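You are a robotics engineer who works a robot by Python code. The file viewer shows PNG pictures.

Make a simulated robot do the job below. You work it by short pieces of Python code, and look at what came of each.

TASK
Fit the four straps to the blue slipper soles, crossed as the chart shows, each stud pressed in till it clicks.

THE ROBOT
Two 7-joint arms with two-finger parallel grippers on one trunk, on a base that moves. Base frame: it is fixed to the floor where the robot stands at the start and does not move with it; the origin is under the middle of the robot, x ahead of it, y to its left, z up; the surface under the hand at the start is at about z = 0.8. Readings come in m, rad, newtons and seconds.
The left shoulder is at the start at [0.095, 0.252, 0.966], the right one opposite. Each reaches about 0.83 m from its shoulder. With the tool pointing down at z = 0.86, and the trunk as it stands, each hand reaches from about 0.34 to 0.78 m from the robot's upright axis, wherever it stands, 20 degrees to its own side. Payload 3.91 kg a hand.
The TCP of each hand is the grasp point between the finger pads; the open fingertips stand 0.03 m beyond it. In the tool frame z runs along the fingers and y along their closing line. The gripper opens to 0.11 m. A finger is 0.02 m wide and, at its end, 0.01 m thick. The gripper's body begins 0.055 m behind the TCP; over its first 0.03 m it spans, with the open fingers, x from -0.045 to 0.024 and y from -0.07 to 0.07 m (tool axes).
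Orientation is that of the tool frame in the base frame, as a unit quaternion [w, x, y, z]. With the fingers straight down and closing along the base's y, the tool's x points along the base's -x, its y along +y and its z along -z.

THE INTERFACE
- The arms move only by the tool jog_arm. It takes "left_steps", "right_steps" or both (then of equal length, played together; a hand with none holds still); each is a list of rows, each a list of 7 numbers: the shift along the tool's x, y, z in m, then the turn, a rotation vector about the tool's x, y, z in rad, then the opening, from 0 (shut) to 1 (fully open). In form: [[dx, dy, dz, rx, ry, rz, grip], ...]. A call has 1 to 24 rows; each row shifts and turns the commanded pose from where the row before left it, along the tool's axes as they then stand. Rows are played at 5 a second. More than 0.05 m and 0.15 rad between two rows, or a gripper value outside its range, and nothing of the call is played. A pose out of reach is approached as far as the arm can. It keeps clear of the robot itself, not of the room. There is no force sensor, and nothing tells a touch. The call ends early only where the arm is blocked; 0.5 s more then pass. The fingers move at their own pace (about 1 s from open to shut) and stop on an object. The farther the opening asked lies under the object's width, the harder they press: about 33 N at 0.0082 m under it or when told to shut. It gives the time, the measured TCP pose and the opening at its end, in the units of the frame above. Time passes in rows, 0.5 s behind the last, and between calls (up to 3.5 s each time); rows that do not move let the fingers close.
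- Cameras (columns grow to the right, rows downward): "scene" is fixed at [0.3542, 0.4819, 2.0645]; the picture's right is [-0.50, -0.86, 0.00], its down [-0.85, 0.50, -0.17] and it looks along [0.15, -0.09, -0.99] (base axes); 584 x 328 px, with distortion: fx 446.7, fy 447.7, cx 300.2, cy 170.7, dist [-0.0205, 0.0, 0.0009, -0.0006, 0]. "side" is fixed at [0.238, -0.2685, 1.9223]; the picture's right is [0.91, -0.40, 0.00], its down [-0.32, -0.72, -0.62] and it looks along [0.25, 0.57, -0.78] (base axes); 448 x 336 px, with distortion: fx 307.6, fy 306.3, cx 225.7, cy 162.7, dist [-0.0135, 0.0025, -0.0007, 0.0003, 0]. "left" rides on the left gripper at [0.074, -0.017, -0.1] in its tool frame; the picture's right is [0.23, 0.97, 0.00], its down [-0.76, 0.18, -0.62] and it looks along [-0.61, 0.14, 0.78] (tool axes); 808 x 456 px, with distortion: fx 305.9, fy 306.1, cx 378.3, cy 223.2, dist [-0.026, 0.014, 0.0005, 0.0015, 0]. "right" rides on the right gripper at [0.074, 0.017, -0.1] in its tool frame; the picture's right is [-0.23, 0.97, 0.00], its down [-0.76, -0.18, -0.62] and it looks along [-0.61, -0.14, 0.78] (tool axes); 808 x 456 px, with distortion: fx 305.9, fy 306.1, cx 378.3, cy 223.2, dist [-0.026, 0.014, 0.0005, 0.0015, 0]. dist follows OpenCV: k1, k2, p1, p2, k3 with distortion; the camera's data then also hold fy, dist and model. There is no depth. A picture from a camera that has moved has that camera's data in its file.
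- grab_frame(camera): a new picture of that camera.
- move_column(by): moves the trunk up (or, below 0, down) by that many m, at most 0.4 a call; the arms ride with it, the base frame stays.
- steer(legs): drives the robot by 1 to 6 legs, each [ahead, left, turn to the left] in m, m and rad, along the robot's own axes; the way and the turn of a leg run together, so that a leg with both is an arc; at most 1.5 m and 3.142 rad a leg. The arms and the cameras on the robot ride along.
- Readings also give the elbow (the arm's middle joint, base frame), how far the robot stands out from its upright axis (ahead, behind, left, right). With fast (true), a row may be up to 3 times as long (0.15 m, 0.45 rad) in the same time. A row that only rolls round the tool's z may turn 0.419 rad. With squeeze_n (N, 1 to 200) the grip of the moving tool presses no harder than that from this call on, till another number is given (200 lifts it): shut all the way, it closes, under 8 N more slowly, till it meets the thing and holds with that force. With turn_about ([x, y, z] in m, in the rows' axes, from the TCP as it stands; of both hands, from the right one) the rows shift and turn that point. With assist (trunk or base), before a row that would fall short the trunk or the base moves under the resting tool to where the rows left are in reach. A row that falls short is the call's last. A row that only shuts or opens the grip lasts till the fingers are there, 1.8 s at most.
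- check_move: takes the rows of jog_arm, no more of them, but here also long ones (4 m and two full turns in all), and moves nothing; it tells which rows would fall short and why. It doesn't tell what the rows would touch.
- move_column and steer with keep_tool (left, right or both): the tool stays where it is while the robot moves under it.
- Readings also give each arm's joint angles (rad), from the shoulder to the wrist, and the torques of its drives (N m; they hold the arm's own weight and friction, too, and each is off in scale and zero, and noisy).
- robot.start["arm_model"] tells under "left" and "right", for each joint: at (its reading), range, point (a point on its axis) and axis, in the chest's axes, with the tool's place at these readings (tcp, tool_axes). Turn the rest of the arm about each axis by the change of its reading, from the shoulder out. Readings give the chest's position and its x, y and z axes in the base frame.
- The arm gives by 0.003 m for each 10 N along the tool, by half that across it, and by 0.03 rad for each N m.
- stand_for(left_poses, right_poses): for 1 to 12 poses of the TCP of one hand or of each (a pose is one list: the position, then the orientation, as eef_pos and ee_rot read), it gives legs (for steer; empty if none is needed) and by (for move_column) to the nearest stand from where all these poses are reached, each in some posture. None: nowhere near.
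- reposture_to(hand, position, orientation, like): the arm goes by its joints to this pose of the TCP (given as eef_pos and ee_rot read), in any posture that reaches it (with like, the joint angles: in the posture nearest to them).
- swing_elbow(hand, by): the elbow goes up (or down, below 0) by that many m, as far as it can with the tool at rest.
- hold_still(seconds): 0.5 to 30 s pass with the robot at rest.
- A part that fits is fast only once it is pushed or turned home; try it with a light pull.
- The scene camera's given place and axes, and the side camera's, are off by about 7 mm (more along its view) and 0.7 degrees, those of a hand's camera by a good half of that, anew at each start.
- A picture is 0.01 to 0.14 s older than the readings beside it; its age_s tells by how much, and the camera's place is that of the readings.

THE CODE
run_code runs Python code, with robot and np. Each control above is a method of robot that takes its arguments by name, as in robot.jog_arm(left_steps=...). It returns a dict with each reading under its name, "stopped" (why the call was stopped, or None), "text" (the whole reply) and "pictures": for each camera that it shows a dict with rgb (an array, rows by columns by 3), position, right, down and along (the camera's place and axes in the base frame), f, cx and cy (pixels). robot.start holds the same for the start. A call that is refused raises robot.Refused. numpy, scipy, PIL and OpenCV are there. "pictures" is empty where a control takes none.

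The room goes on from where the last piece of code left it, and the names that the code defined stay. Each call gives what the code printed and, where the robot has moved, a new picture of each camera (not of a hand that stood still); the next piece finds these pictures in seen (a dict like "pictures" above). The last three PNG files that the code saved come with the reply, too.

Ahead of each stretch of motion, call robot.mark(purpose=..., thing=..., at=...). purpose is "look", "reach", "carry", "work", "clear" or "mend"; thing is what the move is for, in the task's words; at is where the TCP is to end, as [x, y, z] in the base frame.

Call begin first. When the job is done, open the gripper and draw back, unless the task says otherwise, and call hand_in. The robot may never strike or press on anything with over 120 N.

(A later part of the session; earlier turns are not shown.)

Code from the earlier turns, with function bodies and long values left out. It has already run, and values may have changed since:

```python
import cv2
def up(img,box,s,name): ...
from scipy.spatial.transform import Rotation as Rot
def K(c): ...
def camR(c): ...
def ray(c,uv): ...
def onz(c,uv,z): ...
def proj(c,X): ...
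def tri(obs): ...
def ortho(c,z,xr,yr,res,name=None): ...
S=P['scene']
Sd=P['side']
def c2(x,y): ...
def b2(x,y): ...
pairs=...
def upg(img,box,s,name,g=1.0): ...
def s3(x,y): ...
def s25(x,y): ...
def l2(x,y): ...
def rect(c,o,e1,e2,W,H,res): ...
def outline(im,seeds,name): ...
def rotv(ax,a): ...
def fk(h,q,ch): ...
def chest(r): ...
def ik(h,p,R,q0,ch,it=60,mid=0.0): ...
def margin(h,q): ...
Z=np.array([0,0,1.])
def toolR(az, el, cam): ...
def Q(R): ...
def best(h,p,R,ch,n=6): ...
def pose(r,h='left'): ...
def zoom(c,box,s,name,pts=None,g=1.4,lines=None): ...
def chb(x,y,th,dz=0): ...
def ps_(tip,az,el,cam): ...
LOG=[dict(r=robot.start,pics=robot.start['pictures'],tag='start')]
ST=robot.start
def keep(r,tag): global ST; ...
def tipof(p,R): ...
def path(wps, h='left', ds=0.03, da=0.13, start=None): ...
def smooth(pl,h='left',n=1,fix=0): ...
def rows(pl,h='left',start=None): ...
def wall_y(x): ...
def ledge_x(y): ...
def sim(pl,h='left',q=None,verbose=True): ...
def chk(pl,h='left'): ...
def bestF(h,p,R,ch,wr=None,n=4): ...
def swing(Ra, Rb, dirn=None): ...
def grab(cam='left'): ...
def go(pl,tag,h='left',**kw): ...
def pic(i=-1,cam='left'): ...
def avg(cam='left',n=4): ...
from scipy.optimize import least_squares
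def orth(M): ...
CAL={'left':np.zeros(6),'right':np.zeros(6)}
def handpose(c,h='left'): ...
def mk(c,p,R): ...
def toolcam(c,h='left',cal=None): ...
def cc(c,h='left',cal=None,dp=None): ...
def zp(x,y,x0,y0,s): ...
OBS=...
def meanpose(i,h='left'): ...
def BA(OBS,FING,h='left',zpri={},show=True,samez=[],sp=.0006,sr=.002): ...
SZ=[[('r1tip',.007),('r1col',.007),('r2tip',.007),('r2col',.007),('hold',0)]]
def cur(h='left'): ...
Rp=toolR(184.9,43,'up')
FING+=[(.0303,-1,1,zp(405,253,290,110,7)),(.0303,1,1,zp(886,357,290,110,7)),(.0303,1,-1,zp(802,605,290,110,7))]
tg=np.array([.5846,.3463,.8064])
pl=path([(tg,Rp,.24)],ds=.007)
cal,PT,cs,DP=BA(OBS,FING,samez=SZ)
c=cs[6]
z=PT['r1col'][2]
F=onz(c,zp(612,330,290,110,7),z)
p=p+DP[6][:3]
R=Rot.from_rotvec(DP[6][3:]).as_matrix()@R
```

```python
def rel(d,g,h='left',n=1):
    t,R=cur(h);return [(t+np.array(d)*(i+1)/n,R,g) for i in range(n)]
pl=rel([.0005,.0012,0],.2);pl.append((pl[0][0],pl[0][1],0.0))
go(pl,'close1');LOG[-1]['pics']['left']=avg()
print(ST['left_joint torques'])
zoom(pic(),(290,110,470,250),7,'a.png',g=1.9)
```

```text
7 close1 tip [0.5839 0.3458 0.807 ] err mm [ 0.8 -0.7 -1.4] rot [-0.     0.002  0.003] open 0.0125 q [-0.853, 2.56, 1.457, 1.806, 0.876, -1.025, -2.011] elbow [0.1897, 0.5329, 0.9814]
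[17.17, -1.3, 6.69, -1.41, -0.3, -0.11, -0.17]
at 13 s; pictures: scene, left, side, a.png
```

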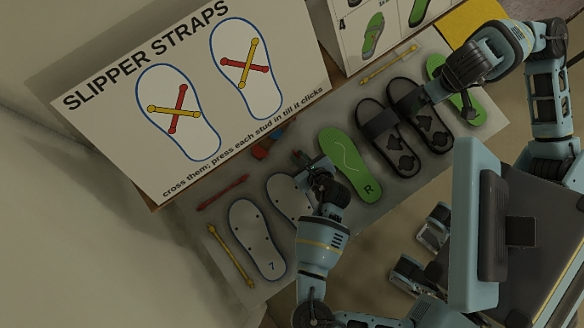

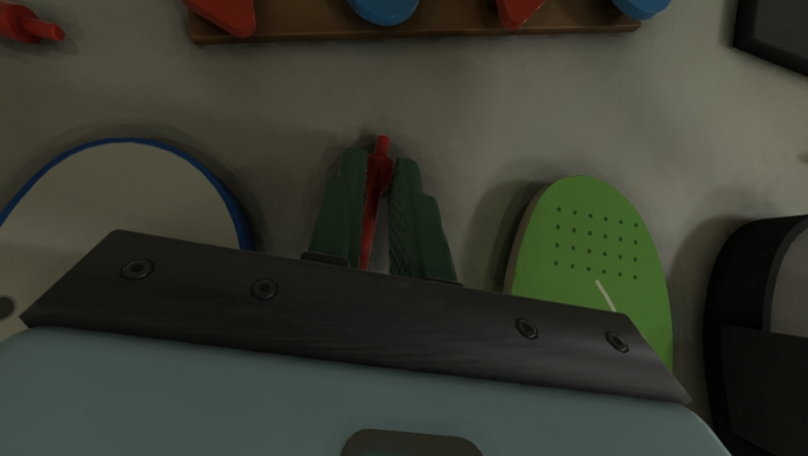

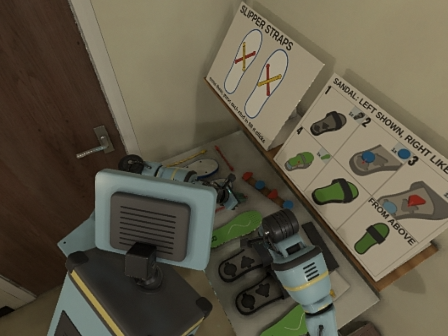

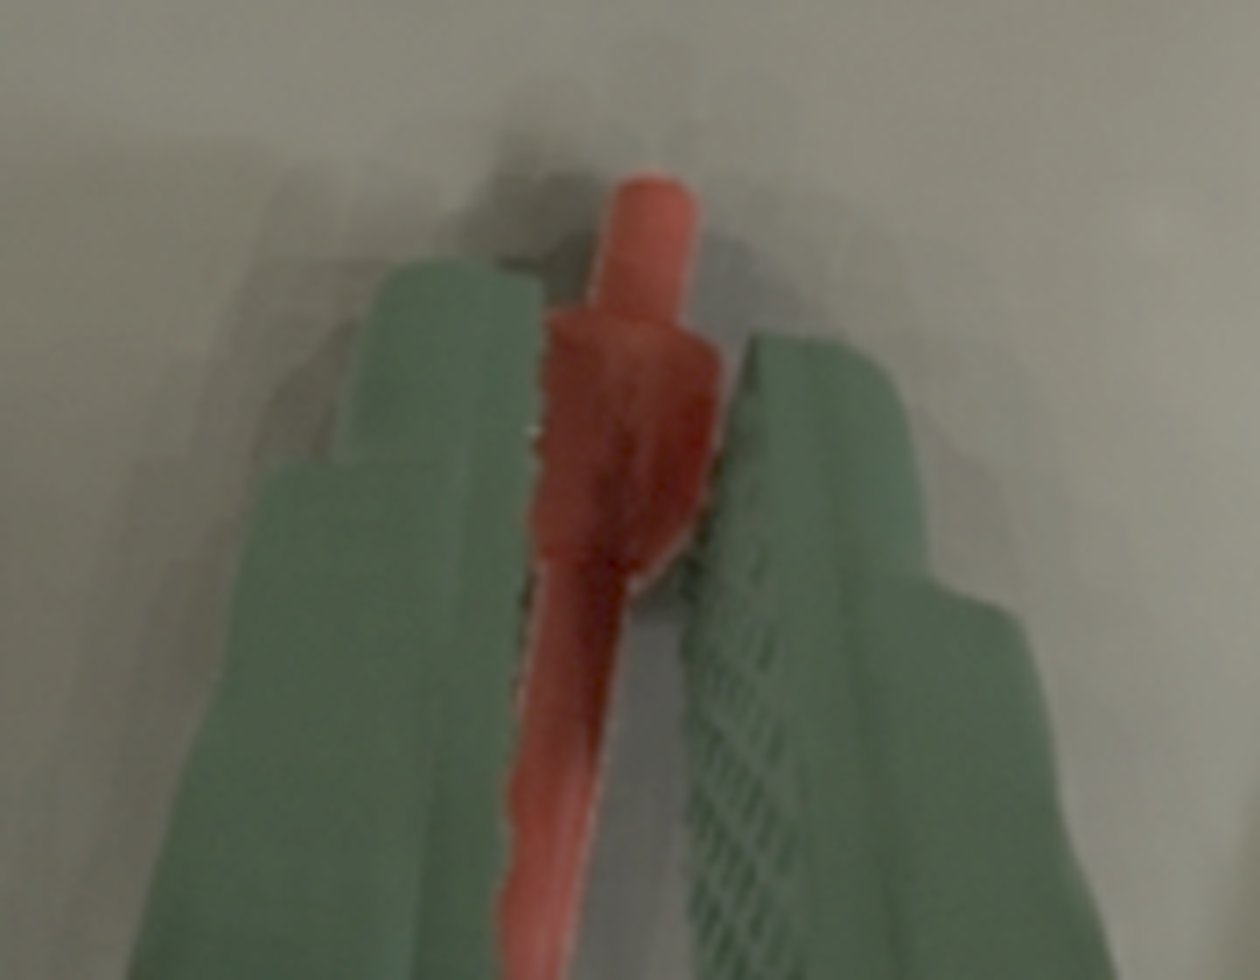

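```python
def onplane(c,uv,n,d0):
    d=ray(c,uv);o=np.array(c['position']);return o+d*(d0-n@o)/(n@d)
t,R=cur();p=t-.03*R[:,2];tc=toolcam(pic())
up_=R.T@Z;lo=np.array([-.0097,0,.0295])@up_
PIN=onplane(tc,zp(655,190,290,110,7),up_,lo+.0073);FACE=onplane(tc,zp(628,338,290,110,7),up_,lo+.007)
print(PIN,FACE,(PIN-FACE)/np.linalg.norm(PIN-FACE),R.T@np.array([np.cos(.085),np.sin(.085),0]))
Ri=toolR(175,47,'down');f,roll=swing(R,Ri,-1);print(roll)
robot.mark(purpose='carry',thing='red strap to the right sole, front inner hole',at=[0.475,0.463,0.845])
pl=smooth(path([(t+[-.004,.002,.03],R,0,.015),(np.array([.555,.375,.895]),f(.15),0)]),n=1);sim(pl);chk(pl)
go(pl,'lift1')
zoom(pic(),(290,110,470,290),5,'a.png',g=1.9)
```

```text
[ 0.0122 -0.0002  0.0423] [ 0.0047 -0.0003  0.0347] [0.7017 0.0061 0.7124] [ 0.6815 -0.0013  0.7318]
-3.0212713359267758
n 7 err 0.0017 margin 0.02 ledge 0.165 wall 0.137 bodyz 0.842 camz 0.960 q [-0.71  2.44  1.55  1.86  1.12 -1.1  -1.73] elbow [0.15 0.55 1.02]
every row is in reach
8 lift1 tip [0.5557 0.3762 0.8929] err mm [ 0.7  1.2 -2.1] rot [0.007 0.003 0.   ] open 0.0125 q [-0.756, 2.438, 1.609, 1.868, 1.103, -1.138, -1.745] elbow [0.1527, 0.5566, 1.0064]
at 16 s; pictures: scene, left, side, a.png
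```

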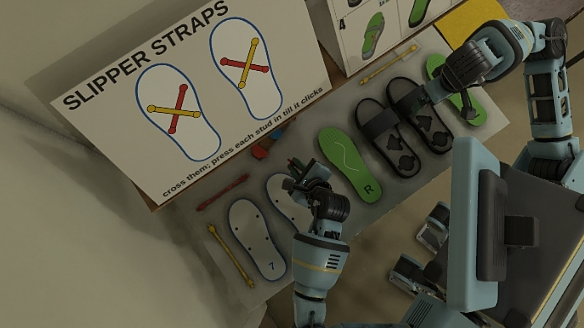

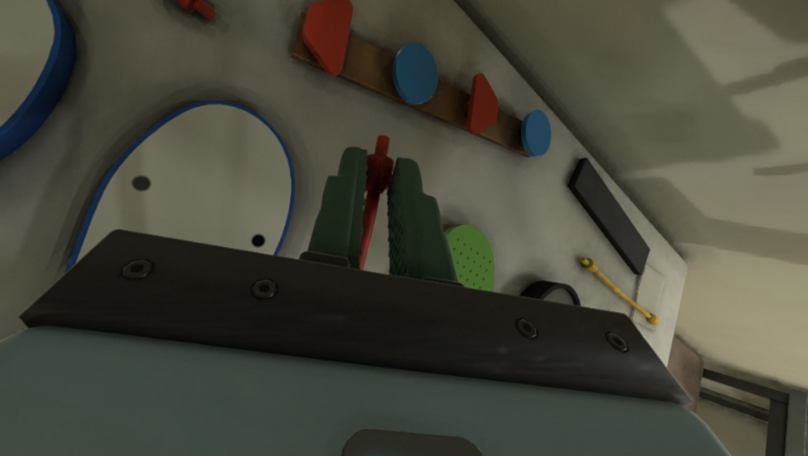

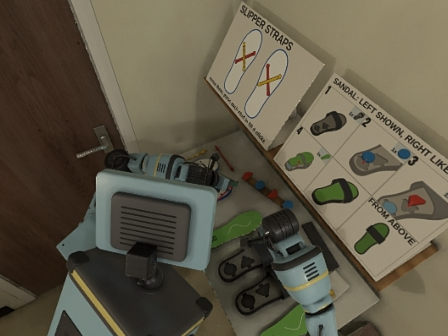

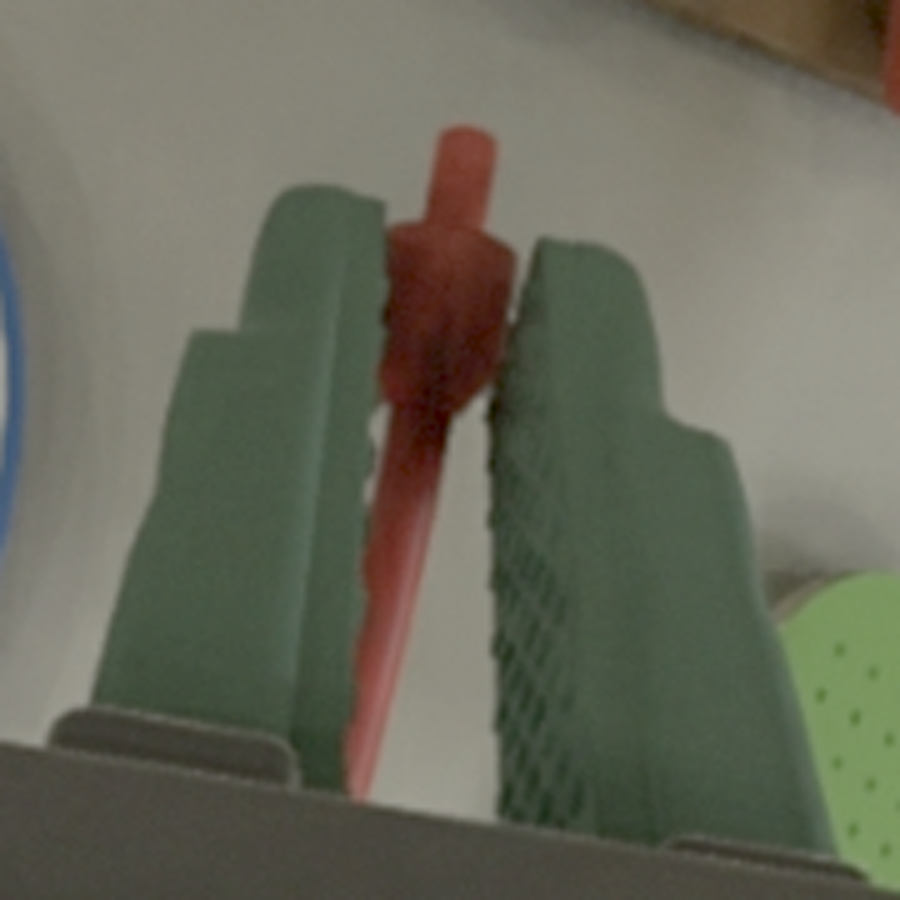

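```python
def blob(c,uv,r=9,dark=True):
    g=c['rgb'].astype(float).mean(2);u,v=uv
    for _ in range(3):
        x0=max(int(round(u))-r,0);y0=max(int(round(v))-r,0);w=g[y0:y0+2*r+1,x0:x0+2*r+1]
        bg=np.percentile(w,70);lo=np.percentile(w[r//2:-r//2,r//2:-r//2],8)
        m=np.clip(((bg-w)/(bg-lo)-.25)/.5,0,1)
        n,lab=cv2.connectedComponents((m>0.01).astype(np.uint8));k=lab[min(int(round(v))-y0,lab.shape[0]-1),int(round(u))-x0]
        if k==0: k=lab.ravel()[np.argmax(m*np.exp(-((np.indices(m.shape)-r)**2).sum(0)/r**2))]
        m=m*(lab==k);yy,xx=np.indices(m.shape);u=x0+(m*xx).sum()/m.sum();v=y0+(m*yy).sum()/m.sum()
    return (u,v)
H0={'Rfr':(293,668),'Rfl':(502,693),'Rrr':(301,465),'Rrl':(492,491),'Lfr':(712,710),'Lfl':(907,748),'Lrr':(795,523),'Lrl':(971,561)}
for k,v in H0.items():
    OBS[k]=[(0,blob(pic(0),c2(*v),6),.25),(1,blob(pic(1),c2(*v),6),.25)]
OBS['Rfl']+=[(5,(38,292.5),.8),(8,blob(pic(8),(141,183),14),.3)];OBS['Rfr'].append((8,blob(pic(8),(258,240),11),.3))
print({k:np.round([o[1] for o in OBS[k]],1).tolist() for k in H0})
SZ=SZ[:1]+[[(k,0) for k in H0]]
cal,PT,cs,DP=BA(OBS,FING,samez=SZ,zpri={'hold':(.8005,.001)});CAL['left']=cal
rc=grab('right');zoom(rc,(500,0,808,260),4,'a.png',g=1.7)
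zoom(seen['scene'],(250,130,400,260),7,'b.png',g=1.7)
```

```text
{'Rfr': [[293.0, 166.7], [294.5, 166.5], [257.7, 240.1]], 'Rfl': [[345.3, 173.0], [346.8, 172.5], [38.0, 292.5], [140.4, 182.6]], 'Rrr': [[294.8, 115.9], [296.0, 115.6]], 'Rrl': [[342.7, 122.3], [344.0, 121.7]], 'Lfr': [[397.6, 177.2], [399.4, 176.4]], 'Lfl': [[446.5, 186.7], [448.4, 185.5]], 'Lrr': [[418.3, 130.4], [419.7, 129.2]], 'Lrl': [[462.4, 139.9], [464.1, 138.5]]}
cal [-0.0058  0.0016  0.0015  0.0052  0.0045 -0.0052] sd [0.0005 0.0004 0.001  0.0024 0.0027 0.0019] fg [0.0097 0.0008 0.0294] cost 17.8
r1tip [0.6011 0.348  0.807 ] sd [0.7 0.4 0.9] []
r1col [0.5846 0.3465 0.8071] sd [0.7 0.4 0.9] []
r2tip [0.6032 0.4948 0.8069] sd [0.8 0.8 0.9] []
r2col [0.6017 0.5119 0.807 ] sd [1.  0.9 0.9] []
hold [0.6221 0.4474 0.8001] sd [0.7 0.6 0.9] []
r2face [0.6012 0.5049 0.8088] sd [0.9 1.2 1.3] []
Rfl [0.4946 0.4611 0.8182] sd [0.6 0.5 0.9] []
Rfr [0.5012 0.3936 0.8182] sd [0.6 0.4 1. ] []
Rrr [0.4342 0.3911 0.8182] sd [0.6 0.5 1. ] []
Rrl [0.4289 0.4466 0.8182] sd [0.6 0.5 1. ] []
Lfr [0.4845 0.5292 0.8182] sd [0.7 0.6 1. ] []
Lfl [0.4829 0.5971 0.8182] sd [0.8 0.8 1. ] []
Lrr [0.4175 0.5358 0.8182] sd [0.7 0.6 1. ] []
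Lrl [0.4163 0.5917 0.8182] sd [0.7 0.8 1. ] []
fing [[-0.5, -0.3], [-0.3, 0.8], [-0.2, 0.2], [-1.0, -0.1], [0.4, 0.2], [0.1, 0.0], [0.2, -0.2], [0.1, -0.2], [0.2, 0.3], [0.2, -0.6]]
at 16 s; pictures: a.png, b.png
```

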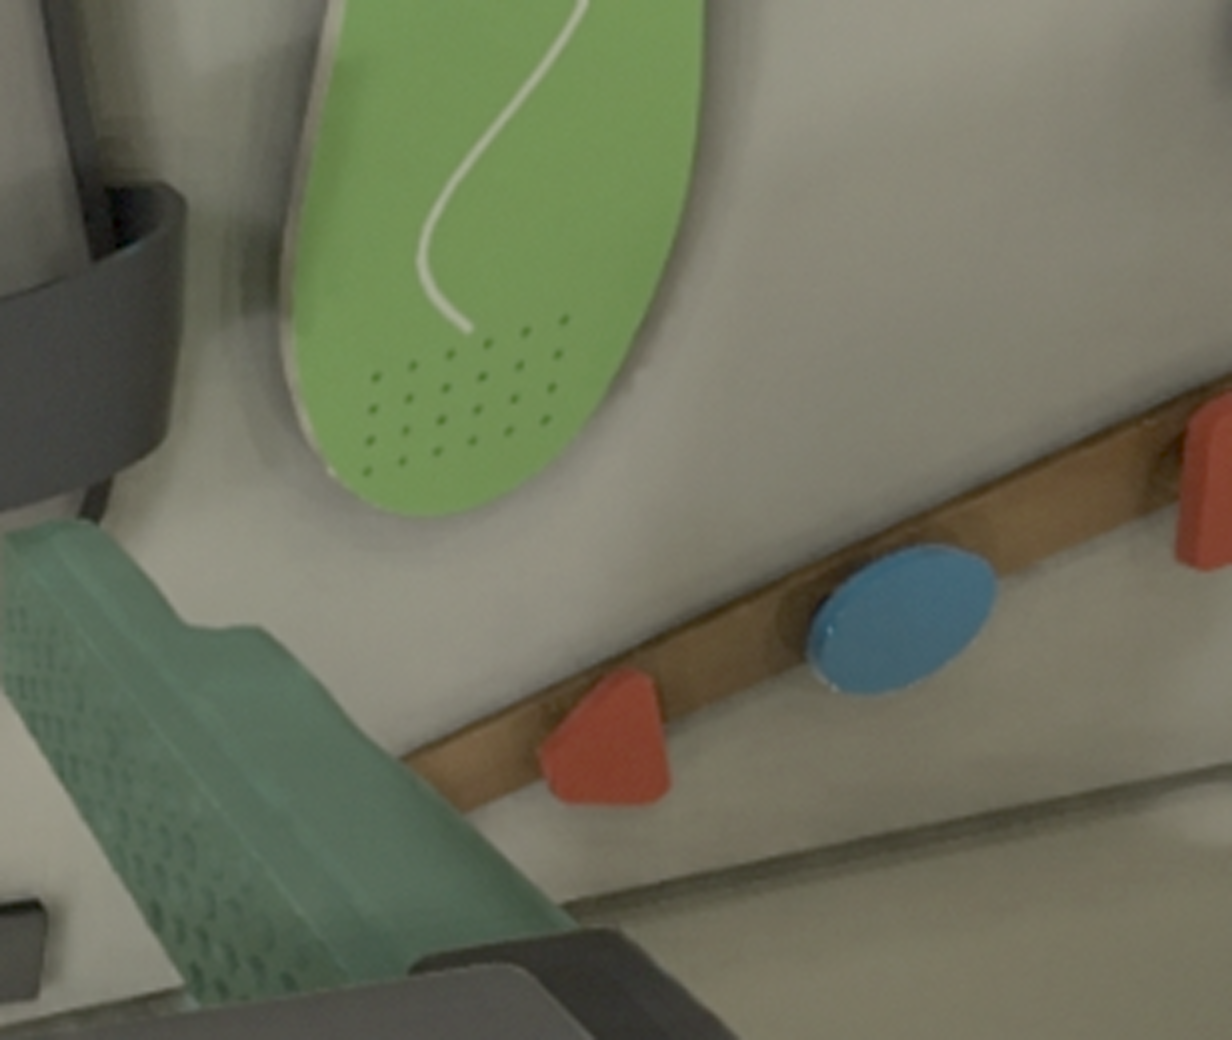

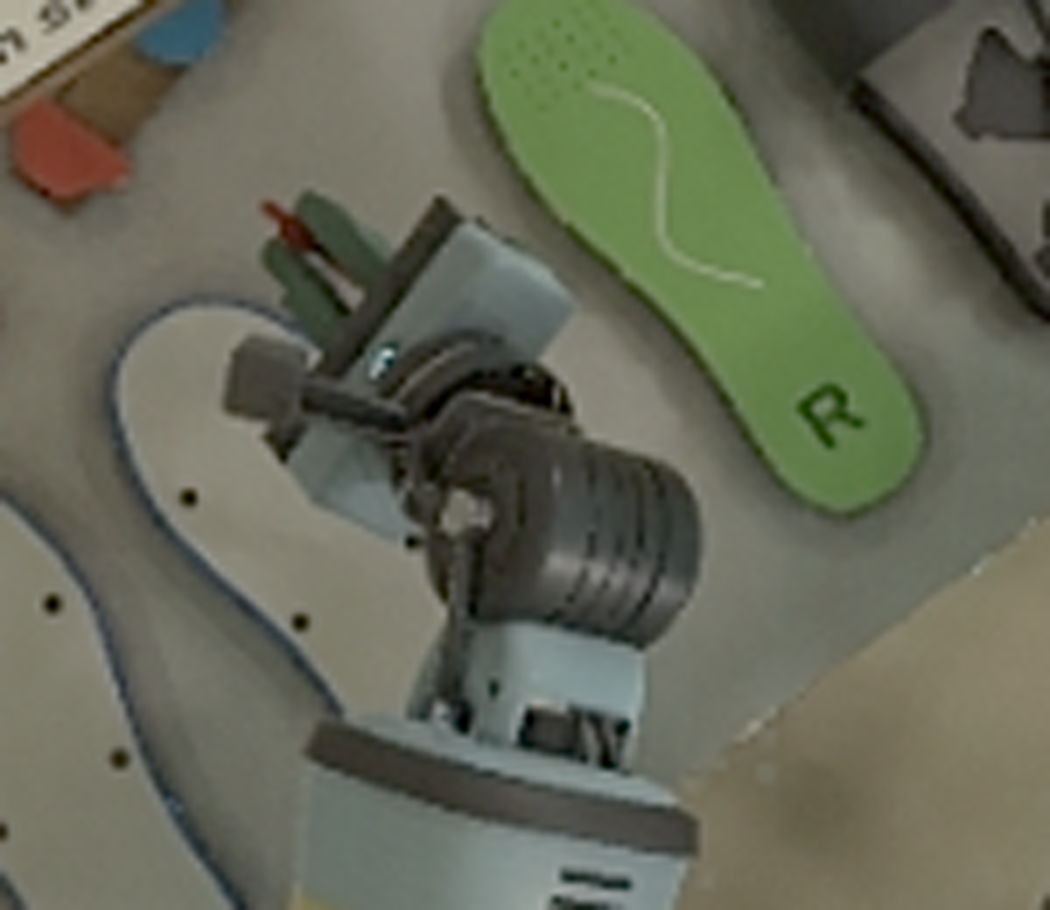

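```python
pl=path([(np.array([.52,.425,.905]),f(.62),0)],da=.14);sim(pl);chk(pl)
go(pl,'roll1')
zoom(seen['scene'],(230,130,380,260),7,'b.png',g=1.7) if False else None
zoom(grab('scene'),(230,130,380,260),7,'b.png',g=1.7)
```

```text
n 11 err 0.0000 margin 0.14 ledge 0.166 wall 0.107 bodyz 0.897 camz 0.968 q [-0.65  2.27  1.52  1.89  1.32 -1.03 -0.5 ] elbow [0.1  0.58 1.03]
every row is in reach
9 roll1 tip [0.5216 0.4244 0.9023] err mm [ 1.6 -0.6 -2.7] rot [-0.005 -0.    -0.002] open 0.0051 q [-0.775, 2.271, 1.698, 1.888, 1.279, -1.122, -0.534] elbow [0.1044, 0.5793, 0.9988]
at 19 s; pictures: scene, left, side, b.png
```

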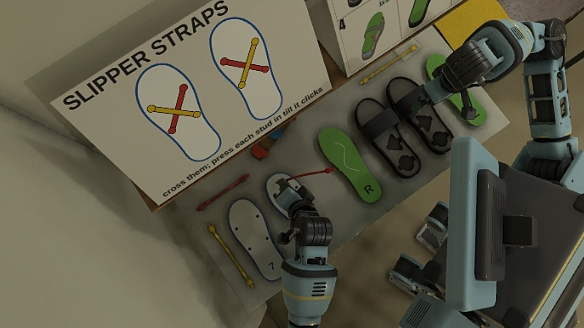

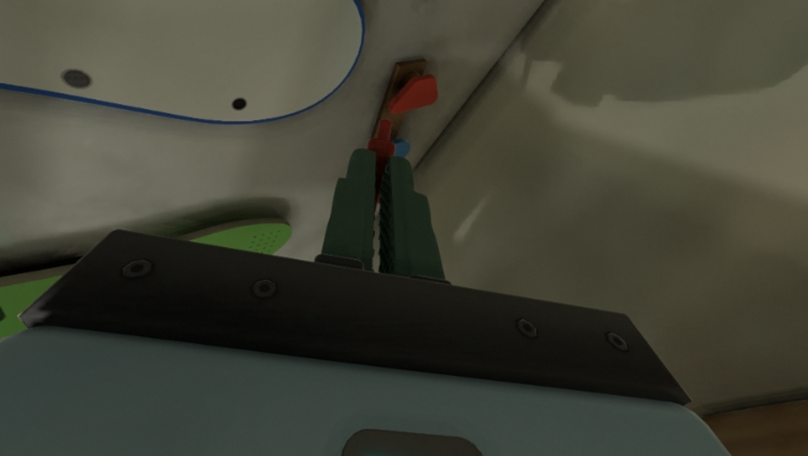

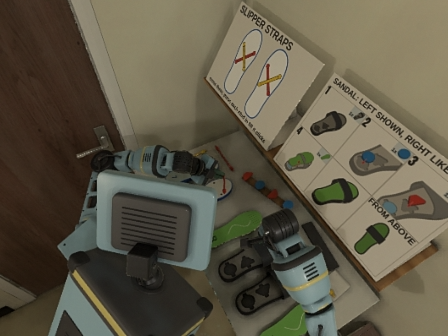

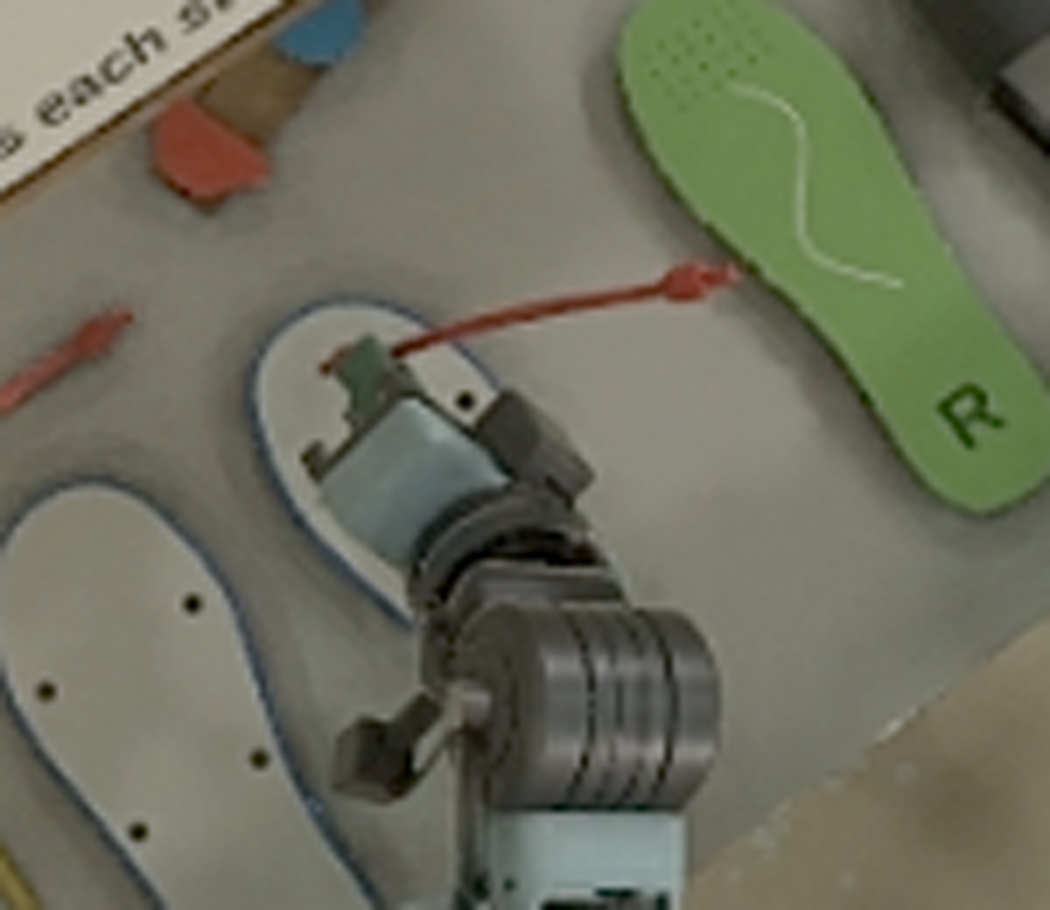

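```python
LOG[-1]['pics']['left']=avg(n=6)
zoom(pic(),(320,100,450,230),8,'a.png',g=2.0)
rc=avg('right');zoom(rc,(500,0,808,260),4,'b.png',g=1.7)
sd_=avg('side');zoom(sd_,(170,130,290,240),8,'c.png',g=1.6)
t,R=cur();print(t,R@[.69,0,.724])
for z in (.86,.9,.94,.98): print(onz(S,zp(690,281,230,130,7),z),onz(S,zp(735,272,230,130,7),z))
print(onz(S,zp(325,368,230,130,7),.885))
```

```text
[0.5214 0.424  0.9036] [ 0.3412  0.6323 -0.6957]
[0.4972 0.3101 0.86  ] [0.4914 0.2931 0.86  ]
[0.4924 0.3158 0.9   ] [0.4868 0.2994 0.9   ]
[0.4877 0.3215 0.94  ] [0.4823 0.3056 0.94  ]
[0.4829 0.3272 0.98  ] [0.4777 0.3119 0.98  ]
[0.5354 0.4511 0.885 ]
at 19 s; pictures: a.png, b.png, c.png
```

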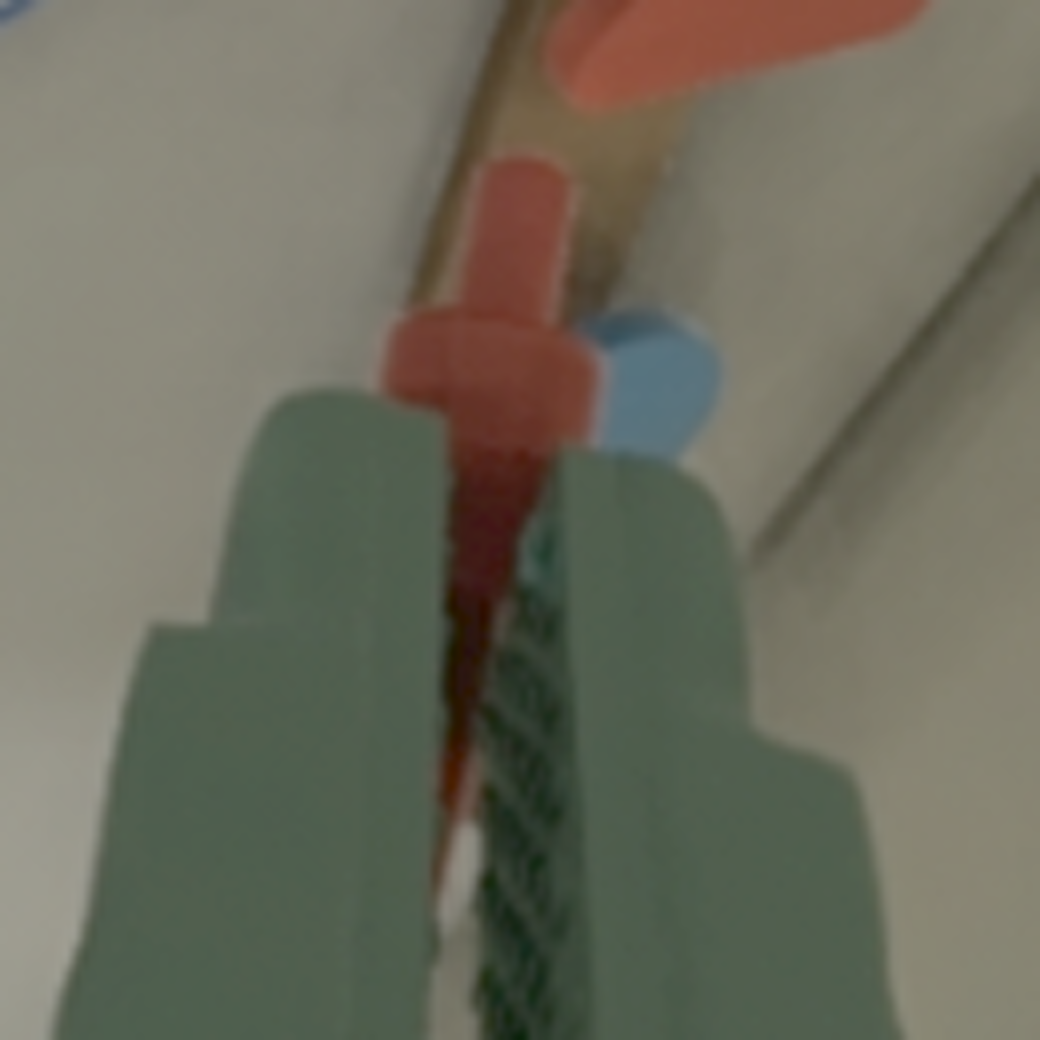

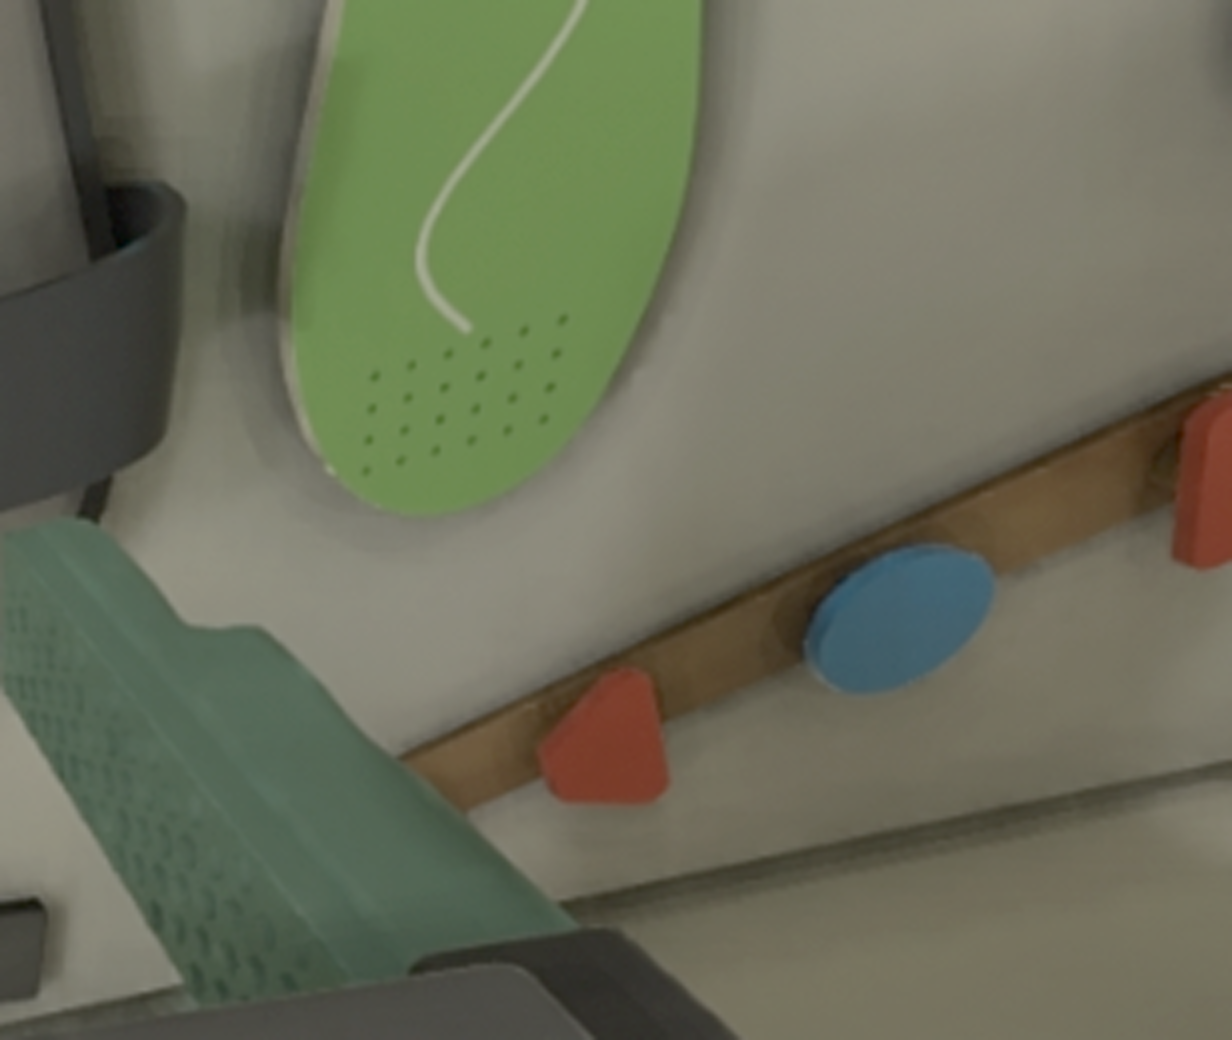

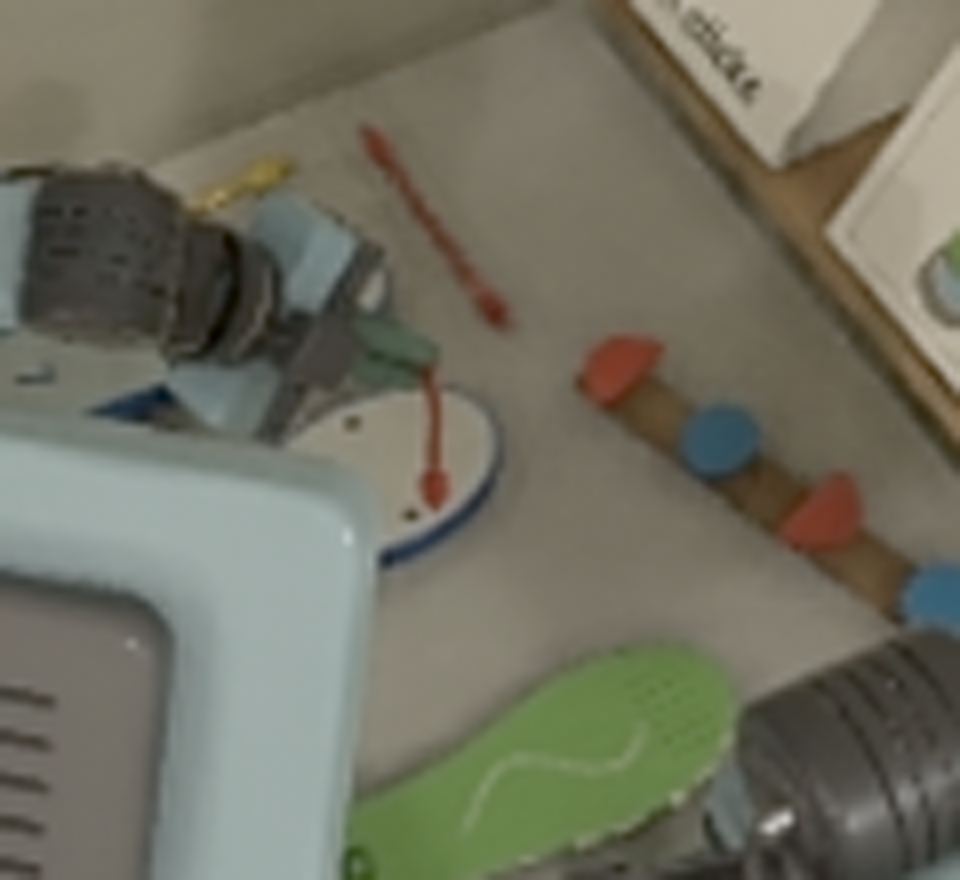

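```python
def calfix(c,obs):
    def f(x):
        d=mk(c,c['position']+x[:3],Rot.from_rotvec(x[3:]).as_matrix()@camR(c))
        return np.r_[x[:3]/.008,x[3:]/.012,np.concatenate([(proj(d,X)[0]-uv)/s for X,uv,s in obs])]
    s=least_squares(f,np.zeros(6),x_scale=1e-3);print(s.x,np.round(s.fun[6:],1))
    return c['position']+s.x[:3],Rot.from_rotvec(s.x[3:]).as_matrix()@camR(c)
so=[(PT[k],blob(S,b2(*pairs[k[0]+'_'+k[1:]][1]),4),.25) for k in H0 if k!='Rrl']
so+=[(PT['r1col'],b2(633,226),.5),(PT['r2col'],b2(372,337),.5)]
FIX={'scene':calfix(S,so)}
sdo=[(PT['Rfl'],blob(sd_,zp(352,423,170,130,8),3),.3),(PT['Rfr'],blob(sd_,zp(411,515,170,130,8),2),.3),(PT['Lfl'],blob(Sd,s3(602,484),3),.3),(PT['Lfr'],s3(616,506),.4),(PT['r2col'],zp(490,305,170,130,8),.5),(PT['r1col'],s3(728,596),.6),(PT['hold'],zp(574,385,170,130,8),.6)]
FIX['side']=calfix(Sd,sdo)
def fx(c,n): return mk(c,*FIX[n])
Sc,Sdc=fx(S,'scene'),fx(Sd,'side')
Bc,e=tri([(Sc,zp(690,281,230,130,7)),(Sdc,zp(432,487,170,130,8))]);Bt,e2=tri([(Sc,zp(737,272,230,130,7)),(Sdc,zp(434,512,170,130,8))])
print(Bc,e,Bt,e2,np.linalg.norm(Bc-t),Bc-t)
```

```text
[-0.0007  0.004   0.0154 -0.0118  0.0044 -0.0031] [  1.4  -1.3   2.4  -0.8   1.9  -2.2   3.   -0.1   3.7   0.9 -16.    2.6   4.6   0.5  -0.6  -0.8  -1.3   1.5]
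[-0.0102  0.0257 -0.0125 -0.0177 -0.0157  0.0182] [ 1.5 -7.1 -8.3  3.5  1.3  7.   3.   2.5  2.3 -3.6  2.7 -3.7  1.1 -2.5]
[0.4782 0.3132 0.9622] [np.float64(0.002716161850032533), np.float64(0.0027161618500325386)] [0.4722 0.2976 0.9673] [np.float64(0.0023716895555182934), np.float64(0.0023716895555184678)] 0.1325333229523526 [-0.0432 -0.1108  0.0586]
at 19 s; pictures: none, as the robot has not moved
```

```python
so=[o for i,o in enumerate(so) if i!=5];FIX['scene']=calfix(S,so);Sc=fx(S,'scene')
from scipy.ndimage import map_coordinates,gaussian_filter
from scipy.spatial import ConvexHull
PL=0.0108
def circ(F,a,s,r,n=48):
    e1=np.cross(a,[0,1,0.]) if abs(a[1])<.9 else np.cross(a,[1.,0,0]);e1/=np.linalg.norm(e1);e2=np.cross(a,e1);t=np.linspace(0,2*np.pi,n,endpoint=False)
    return F+s*a+r*(np.cos(t)[:,None]*e1+np.sin(t)[:,None]*e2)
def studhulls(c,F,a):
    pin=np.vstack([circ(F,a,0,.003),circ(F,a,PL-.0007,.003),circ(F,a,PL,.0023)])
    col=np.vstack([circ(F,a,0,.0066),circ(F,a,-.0005,.007),circ(F,a,-.012,.007),circ(F,a,-.017,.0042)])
    out=[]
    for X in(pin,col):
        u=proj(c,X);out.append(u[ConvexHull(u).vertices])
    return out
def sdist(h,U):
    e=np.roll(h,-1,0)-h;n=np.c_[e[:,1],-e[:,0]];n/=np.linalg.norm(n,axis=1)[:,None]+1e-12
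    return (((U[:,None]-h[None])*n[None]).sum(2)).max(1)
def fingerhulls(tc,w):
    out=[]
    for s in(-1,1):
        X=np.array([[x,s*(w/2+y),z] for x in(-.0097,.0097) for y in(.0002,.011) for z in(-.03,.0298)]);u=proj(tc,X);out.append(u[ConvexHull(u).vertices])
    return out
def colmap(c,col):
    f=c['rgb'].astype(float)
    return (f[...,0]-f[...,1]) if col=='red' else ((f[...,0]+f[...,1])/2-f[...,2])
def edges(c,hs,occ,col,rng_=2.5,thr=3):
    f=c['rgb'].astype(float);cm=colmap(c,col);pts=[]
    for k,h in enumerate(hs):
        hh=np.vstack([h,h[:1]]);d=np.r_[0,np.cumsum(np.linalg.norm(np.diff(hh,axis=0),axis=1))];s=np.arange(0,d[-1],.8)
        U=np.c_[np.interp(s,d,hh[:,0]),np.interp(s,d,hh[:,1])];T=np.roll(U,-1,0)-np.roll(U,1,0);N=np.c_[T[:,1],-T[:,0]];N/=np.linalg.norm(N,axis=1)[:,None]
        ok=sdist(hs[1-k],U)>1.5
        for o in occ: ok&=sdist(o,U)>2.5
        t=np.arange(-rng_-1.5,rng_+1.51,.1)
        for u,n in zip(U[ok],N[ok]):
            q=u+t[:,None]*n;pr=np.array([map_coordinates(f[...,j],[q[:,1],q[:,0]],order=3,prefilter=False) for j in range(3)]).T if False else np.array([cv2.remap(c['rgb'][...,j].astype(np.float32),q[:,0].astype(np.float32)[None],q[:,1].astype(np.float32)[None],cv2.INTER_CUBIC)[0] for j in range(3)]).T
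            g=np.linalg.norm(pr[10:]-pr[:-10],axis=1);tt=t[5:-5];cmv=(pr[:,0]-pr[:,1]) if col=='red' else ((pr[:,0]+pr[:,1])/2-pr[:,2])
            if cmv[:15].mean()-cmv[-15:].mean()<6: continue
            i=np.argmax(g)
            if g[i]<thr or i in(0,len(g)-1):continue
            w=np.clip(g-.6*g[i],0,None)*(np.abs(tt-tt[i])<1.2);pts.append((*(u+n*(w@tt/w.sum())),k))
    return np.array(pts)
def axis(pitch,yaw): return np.array([np.sin(pitch)*np.cos(yaw),np.sin(yaw),np.cos(pitch)*np.cos(yaw)])
def fitstud(c,F0,pitch0,col='red',h='left',w=None,name='a.png',sy=.0004,spitch=.15,syaw=.03,sF=.01,occ=None):
    tc=toolcam(c,h);w=ST[h+'_opening'] if w is None else w;occ=fingerhulls(tc,w) if occ is None else occ;x0=np.r_[F0,pitch0,0,0];x=x0.copy()
    for rg in(4,2.5,1.5,1.2):
        E=edges(c,studhulls(tc,x[:3],axis(*x[3:5])),occ,col,rg)
        def res(x):
            hs=studhulls(tc,x[:3],axis(*x[3:5]));d=np.where(E[:,2]==0,sdist(hs[0],E[:,:2]),sdist(hs[1],E[:,:2]))-x[5]
            return np.r_[d/.5,(x-x0)/[sF,sy,sF,spitch,syaw,.1]]
        s=least_squares(res,x,x_scale=[1e-3]*3+[.05,.05,.1],loss='soft_l1',diff_step=None);x=s.x
    sd=np.sqrt(np.diag(np.linalg.inv(s.jac.T@s.jac)));F=x[:3];a=axis(*x[3:5]);hs=studhulls(tc,F,a)
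    print('face',F,'pin',F+PL*a,'pitch %.1f yaw %.1f bias %.2f'%(np.degrees(x[3]),np.degrees(x[4]),x[5]),'sd',np.round(sd[:3]*1e3,1),np.round(np.degrees(sd[3:5]),1),'n',len(E),'rms %.2f'%(.5*np.sqrt(np.mean(s.fun[:-6]**2))))
    u=proj(tc,F)[0]
    if name: zoom(c,(u[0]-50,u[1]-50,u[0]+50,u[1]+50),9,name,pts=E[:,:2],lines=[np.vstack([q,q[:1]]) for q in hs],g=1.8)
    return F,a
F7,a7=fitstud(pic(6),np.array([.004,-.0013,.0368]),np.radians(43),w=.0264,sy=.003,name='b.png')
F9,a9=fitstud(pic(9),np.array([.0047,0,.0347])+.008*axis(.76,0),.76)
t,R=cur();p=t-.03*R[:,2];print(proj(Sc,p+R@(F9+PL*a9)),zp(322,370,230,130,7))
```

```text
[-0.0029 -0.0038  0.011  -0.0083  0.0027  0.01  ] [ 0.5  0.   0.5 -0.2  0.2  0.1  0.1 -0.3 -0.1 -0.2 -0.1  0.3 -0.1 -0.4 -1.8  0.8]
face [ 0.0013 -0.0006  0.0419] pin [ 0.0095 -0.0008  0.0489] pitch 49.5 yaw -1.1 bias 0.75 sd [0.5 0.1 1.1] [1.1 0.2] n 169 rms 0.41
face [0.0013 0.0019 0.0628] pin [0.011  0.0014 0.0676] pitch 63.5 yaw -2.5 bias 1.11 sd [1.2 0.3 3.2] [2.9 0.6] n 87 rms 0.53
[[275.0874 177.1295]] (275.57142857142856, 182.42857142857144)
at 19 s; pictures: b.png, a.png
```

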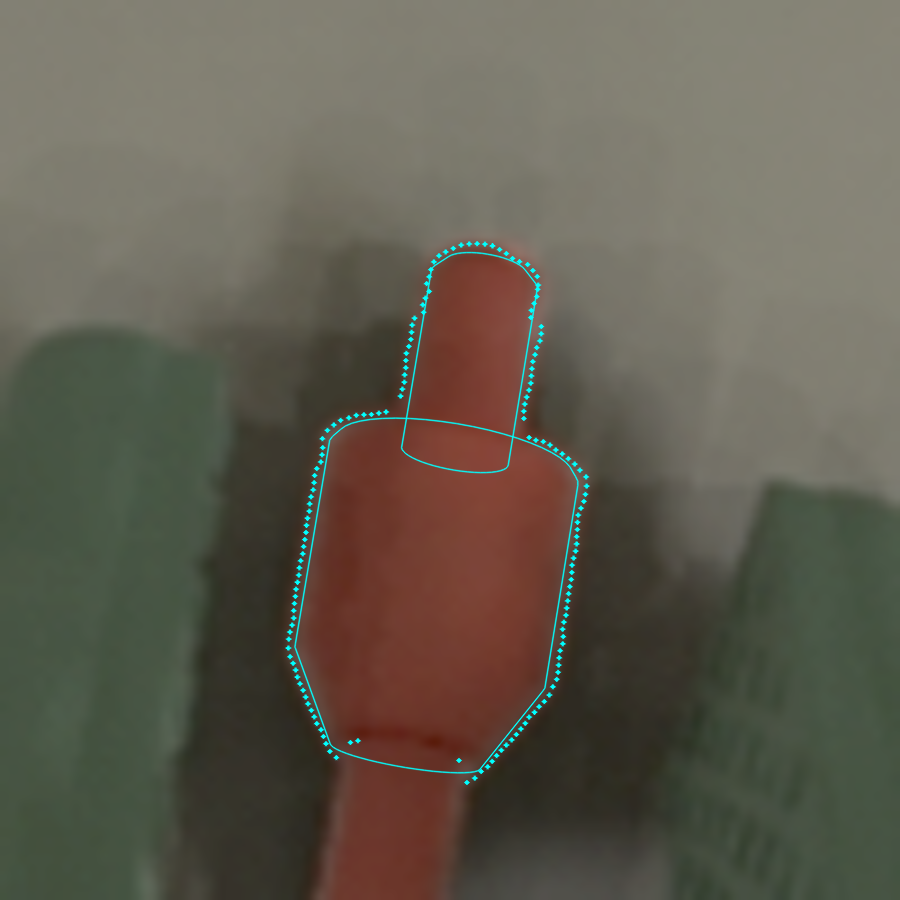

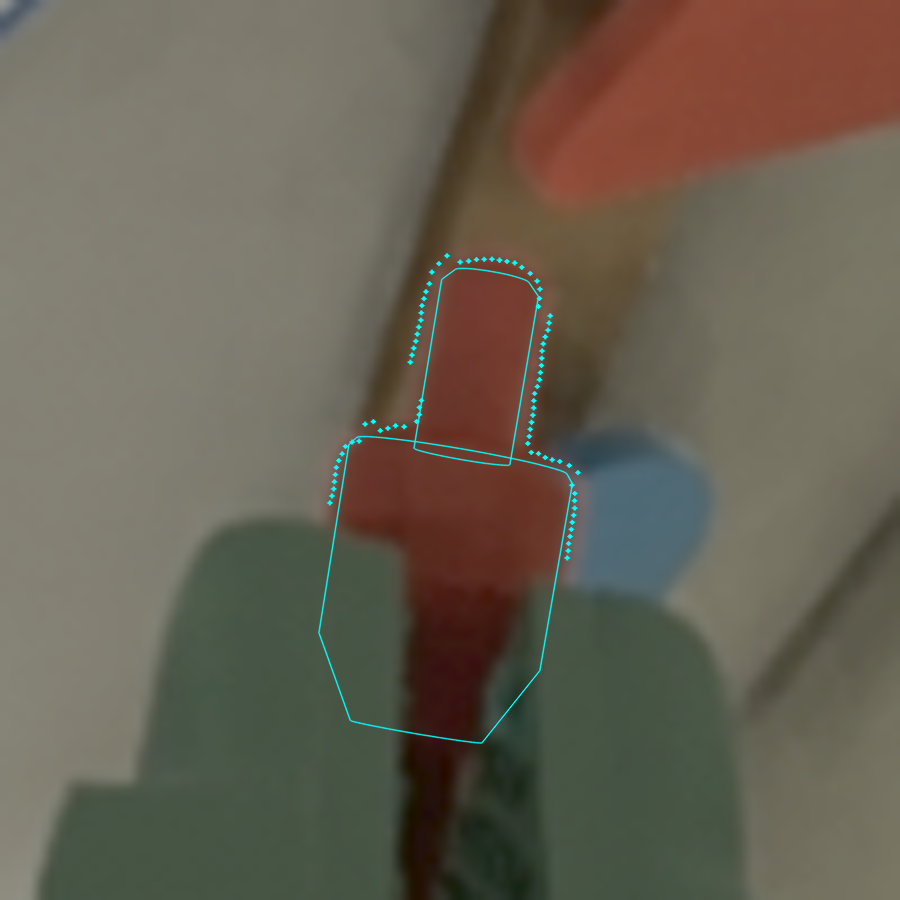

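```python
sc9=avg('scene',8);zoom(sc9,(262,160,342,200),16,'a.png',g=1.6)
OBS['Rfr'].append((9,blob(pic(9),(239,104),11),.3));OBS['Rrr'].append((9,blob(pic(9),(76,78),18),.3))
cal,PT,cs,DP=BA(OBS,FING,samez=SZ,zpri={'hold':(.8005,.001)});CAL['left']=cal
def est(i,h='left'):
    p,R=handpose(pic(i,h),h);return p+DP[i][:3],Rot.from_rotvec(DP[i][3:]).as_matrix()@R
p,R=est(9);print(tipof(p,R))
d=ray(cs[9],zp(523,172,320,100,8));pts=[cs[9]['position']+s*d for s in np.arange(.145,.176,.005)]
for X in pts: print(R.T@(X-p),proj(Sc,X))
zoom(sc9,(262,160,342,200),16,'a.png',g=1.6,pts=proj(Sc,pts))
```

```text
cal [-0.0059  0.0016  0.0014  0.0051  0.0051 -0.0053] sd [0.0005 0.0004 0.001  0.0024 0.0026 0.0019] fg [0.0097 0.0008 0.0293] cost 18.4
r1tip [0.601  0.3479 0.807 ] sd [0.7 0.4 0.9] []
r1col [0.5845 0.3464 0.807 ] sd [0.7 0.4 0.9] []
r2tip [0.6031 0.4947 0.8069] sd [0.7 0.8 0.9] []
r2col [0.6016 0.5118 0.807 ] sd [1.  0.9 0.9] []
hold [0.6221 0.4474 0.8   ] sd [0.7 0.6 0.8] []
r2face [0.6012 0.5049 0.8087] sd [0.9 1.2 1.3] []
Rfl [0.4945 0.461  0.8181] sd [0.6 0.4 0.8] []
Rfr [0.501  0.3935 0.818 ] sd [0.6 0.4 0.8] []
Rrr [0.4343 0.391  0.818 ] sd [0.6 0.5 0.9] []
Rrl [0.4289 0.4465 0.818 ] sd [0.6 0.5 0.9] []
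Lfr [0.4845 0.5292 0.818 ] sd [0.7 0.6 0.9] []
Lfl [0.4829 0.5971 0.818 ] sd [0.8 0.7 0.9] []
Lrr [0.4175 0.5358 0.818 ] sd [0.7 0.6 0.9] []
Lrl [0.4162 0.5917 0.818 ] sd [0.7 0.7 0.9] []
fing [[-0.5, -0.4], [-0.3, 0.8], [-0.2, 0.2], [-1.0, -0.1], [0.4, 0.2], [0.1, 0.0], [0.2, -0.2], [0.1, -0.2], [0.2, 0.3], [0.2, -0.6]]
[0.5215 0.4243 0.9039]
[ 0.0212 -0.0017  0.0379] [[276.3389 185.974 ]]
[ 0.0196 -0.0012  0.0426] [[276.1217 184.5576]]
[ 0.018  -0.0007  0.0473] [[275.9057 183.1489]]
[ 0.0164 -0.0002  0.052 ] [[275.6909 181.7481]]
[0.0148 0.0002 0.0567] [[275.4773 180.3549]]
[0.0131 0.0007 0.0615] [[275.2649 178.9693]]
[0.0115 0.0012 0.0662] [[275.0536 177.5912]]
at 19 s; pictures: a.png
```

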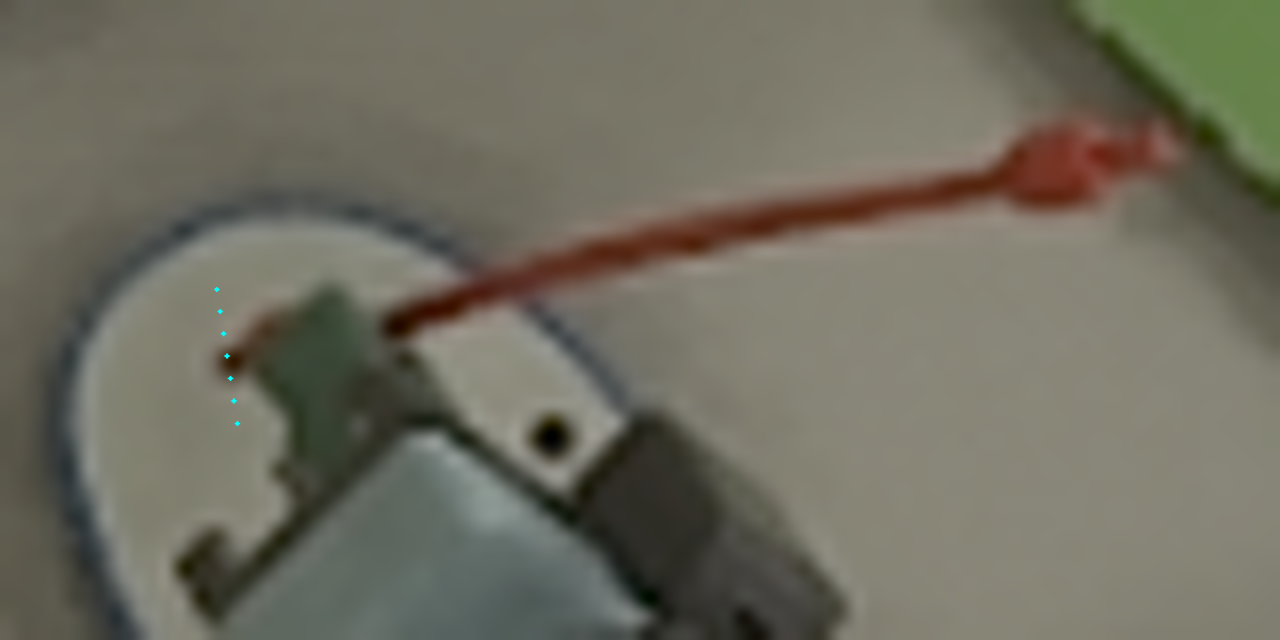

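```python
PINT=np.array([.0171,-.0004,.0498])
def tip_for(pin_world,R,pin_tool): return np.array(pin_world)-R@pin_tool+.03*R[:,2]
Ri=toolR(165,47.5,'down');t,R=cur();f2,roll=swing(R,Ri,-1);print(roll)
tg=tip_for(PT['Rfl']+[0,0,.016],Ri,PINT);print(tg,tg-.03*Ri[:,2])
pl=smooth(path([(np.array([.502,.452,.893]),f2(.65),0),(tg,Ri,0,.015)],da=.13),n=1);sim(pl);chk(pl)
go(pl,'over1');LOG[-1]['pics']['left']=avg(n=6)
zoom(pic(),(320,60,450,190),8,'a.png',g=1.6,pts=proj(cc(pic()),[PT['Rfl']]))
zoom(avg('scene',6),(240,140,340,220),10,'b.png',g=1.6)
```

```text
-1.0198182017628796
[0.4938 0.4616 0.8602] [0.4743 0.4669 0.8823]
n 9 err 0.0000 margin 0.31 ledge 0.180 wall 0.086 bodyz 0.907 camz 0.906 q [-0.7   2.12  1.49  1.85  1.57 -0.9   0.19] elbow [0.06 0.59 1.  ]
every row is in reach
10 over1 tip [0.4938 0.4633 0.8609] err mm [-0.   1.6  0.7] rot [ 0.001 -0.001  0.004] open 0.0051 q [-0.831, 2.119, 1.646, 1.843, 1.524, -0.963, 0.183] elbow [0.0596, 0.5942, 0.9807]
at 21 s; pictures: scene, left, side, a.png, b.png
```

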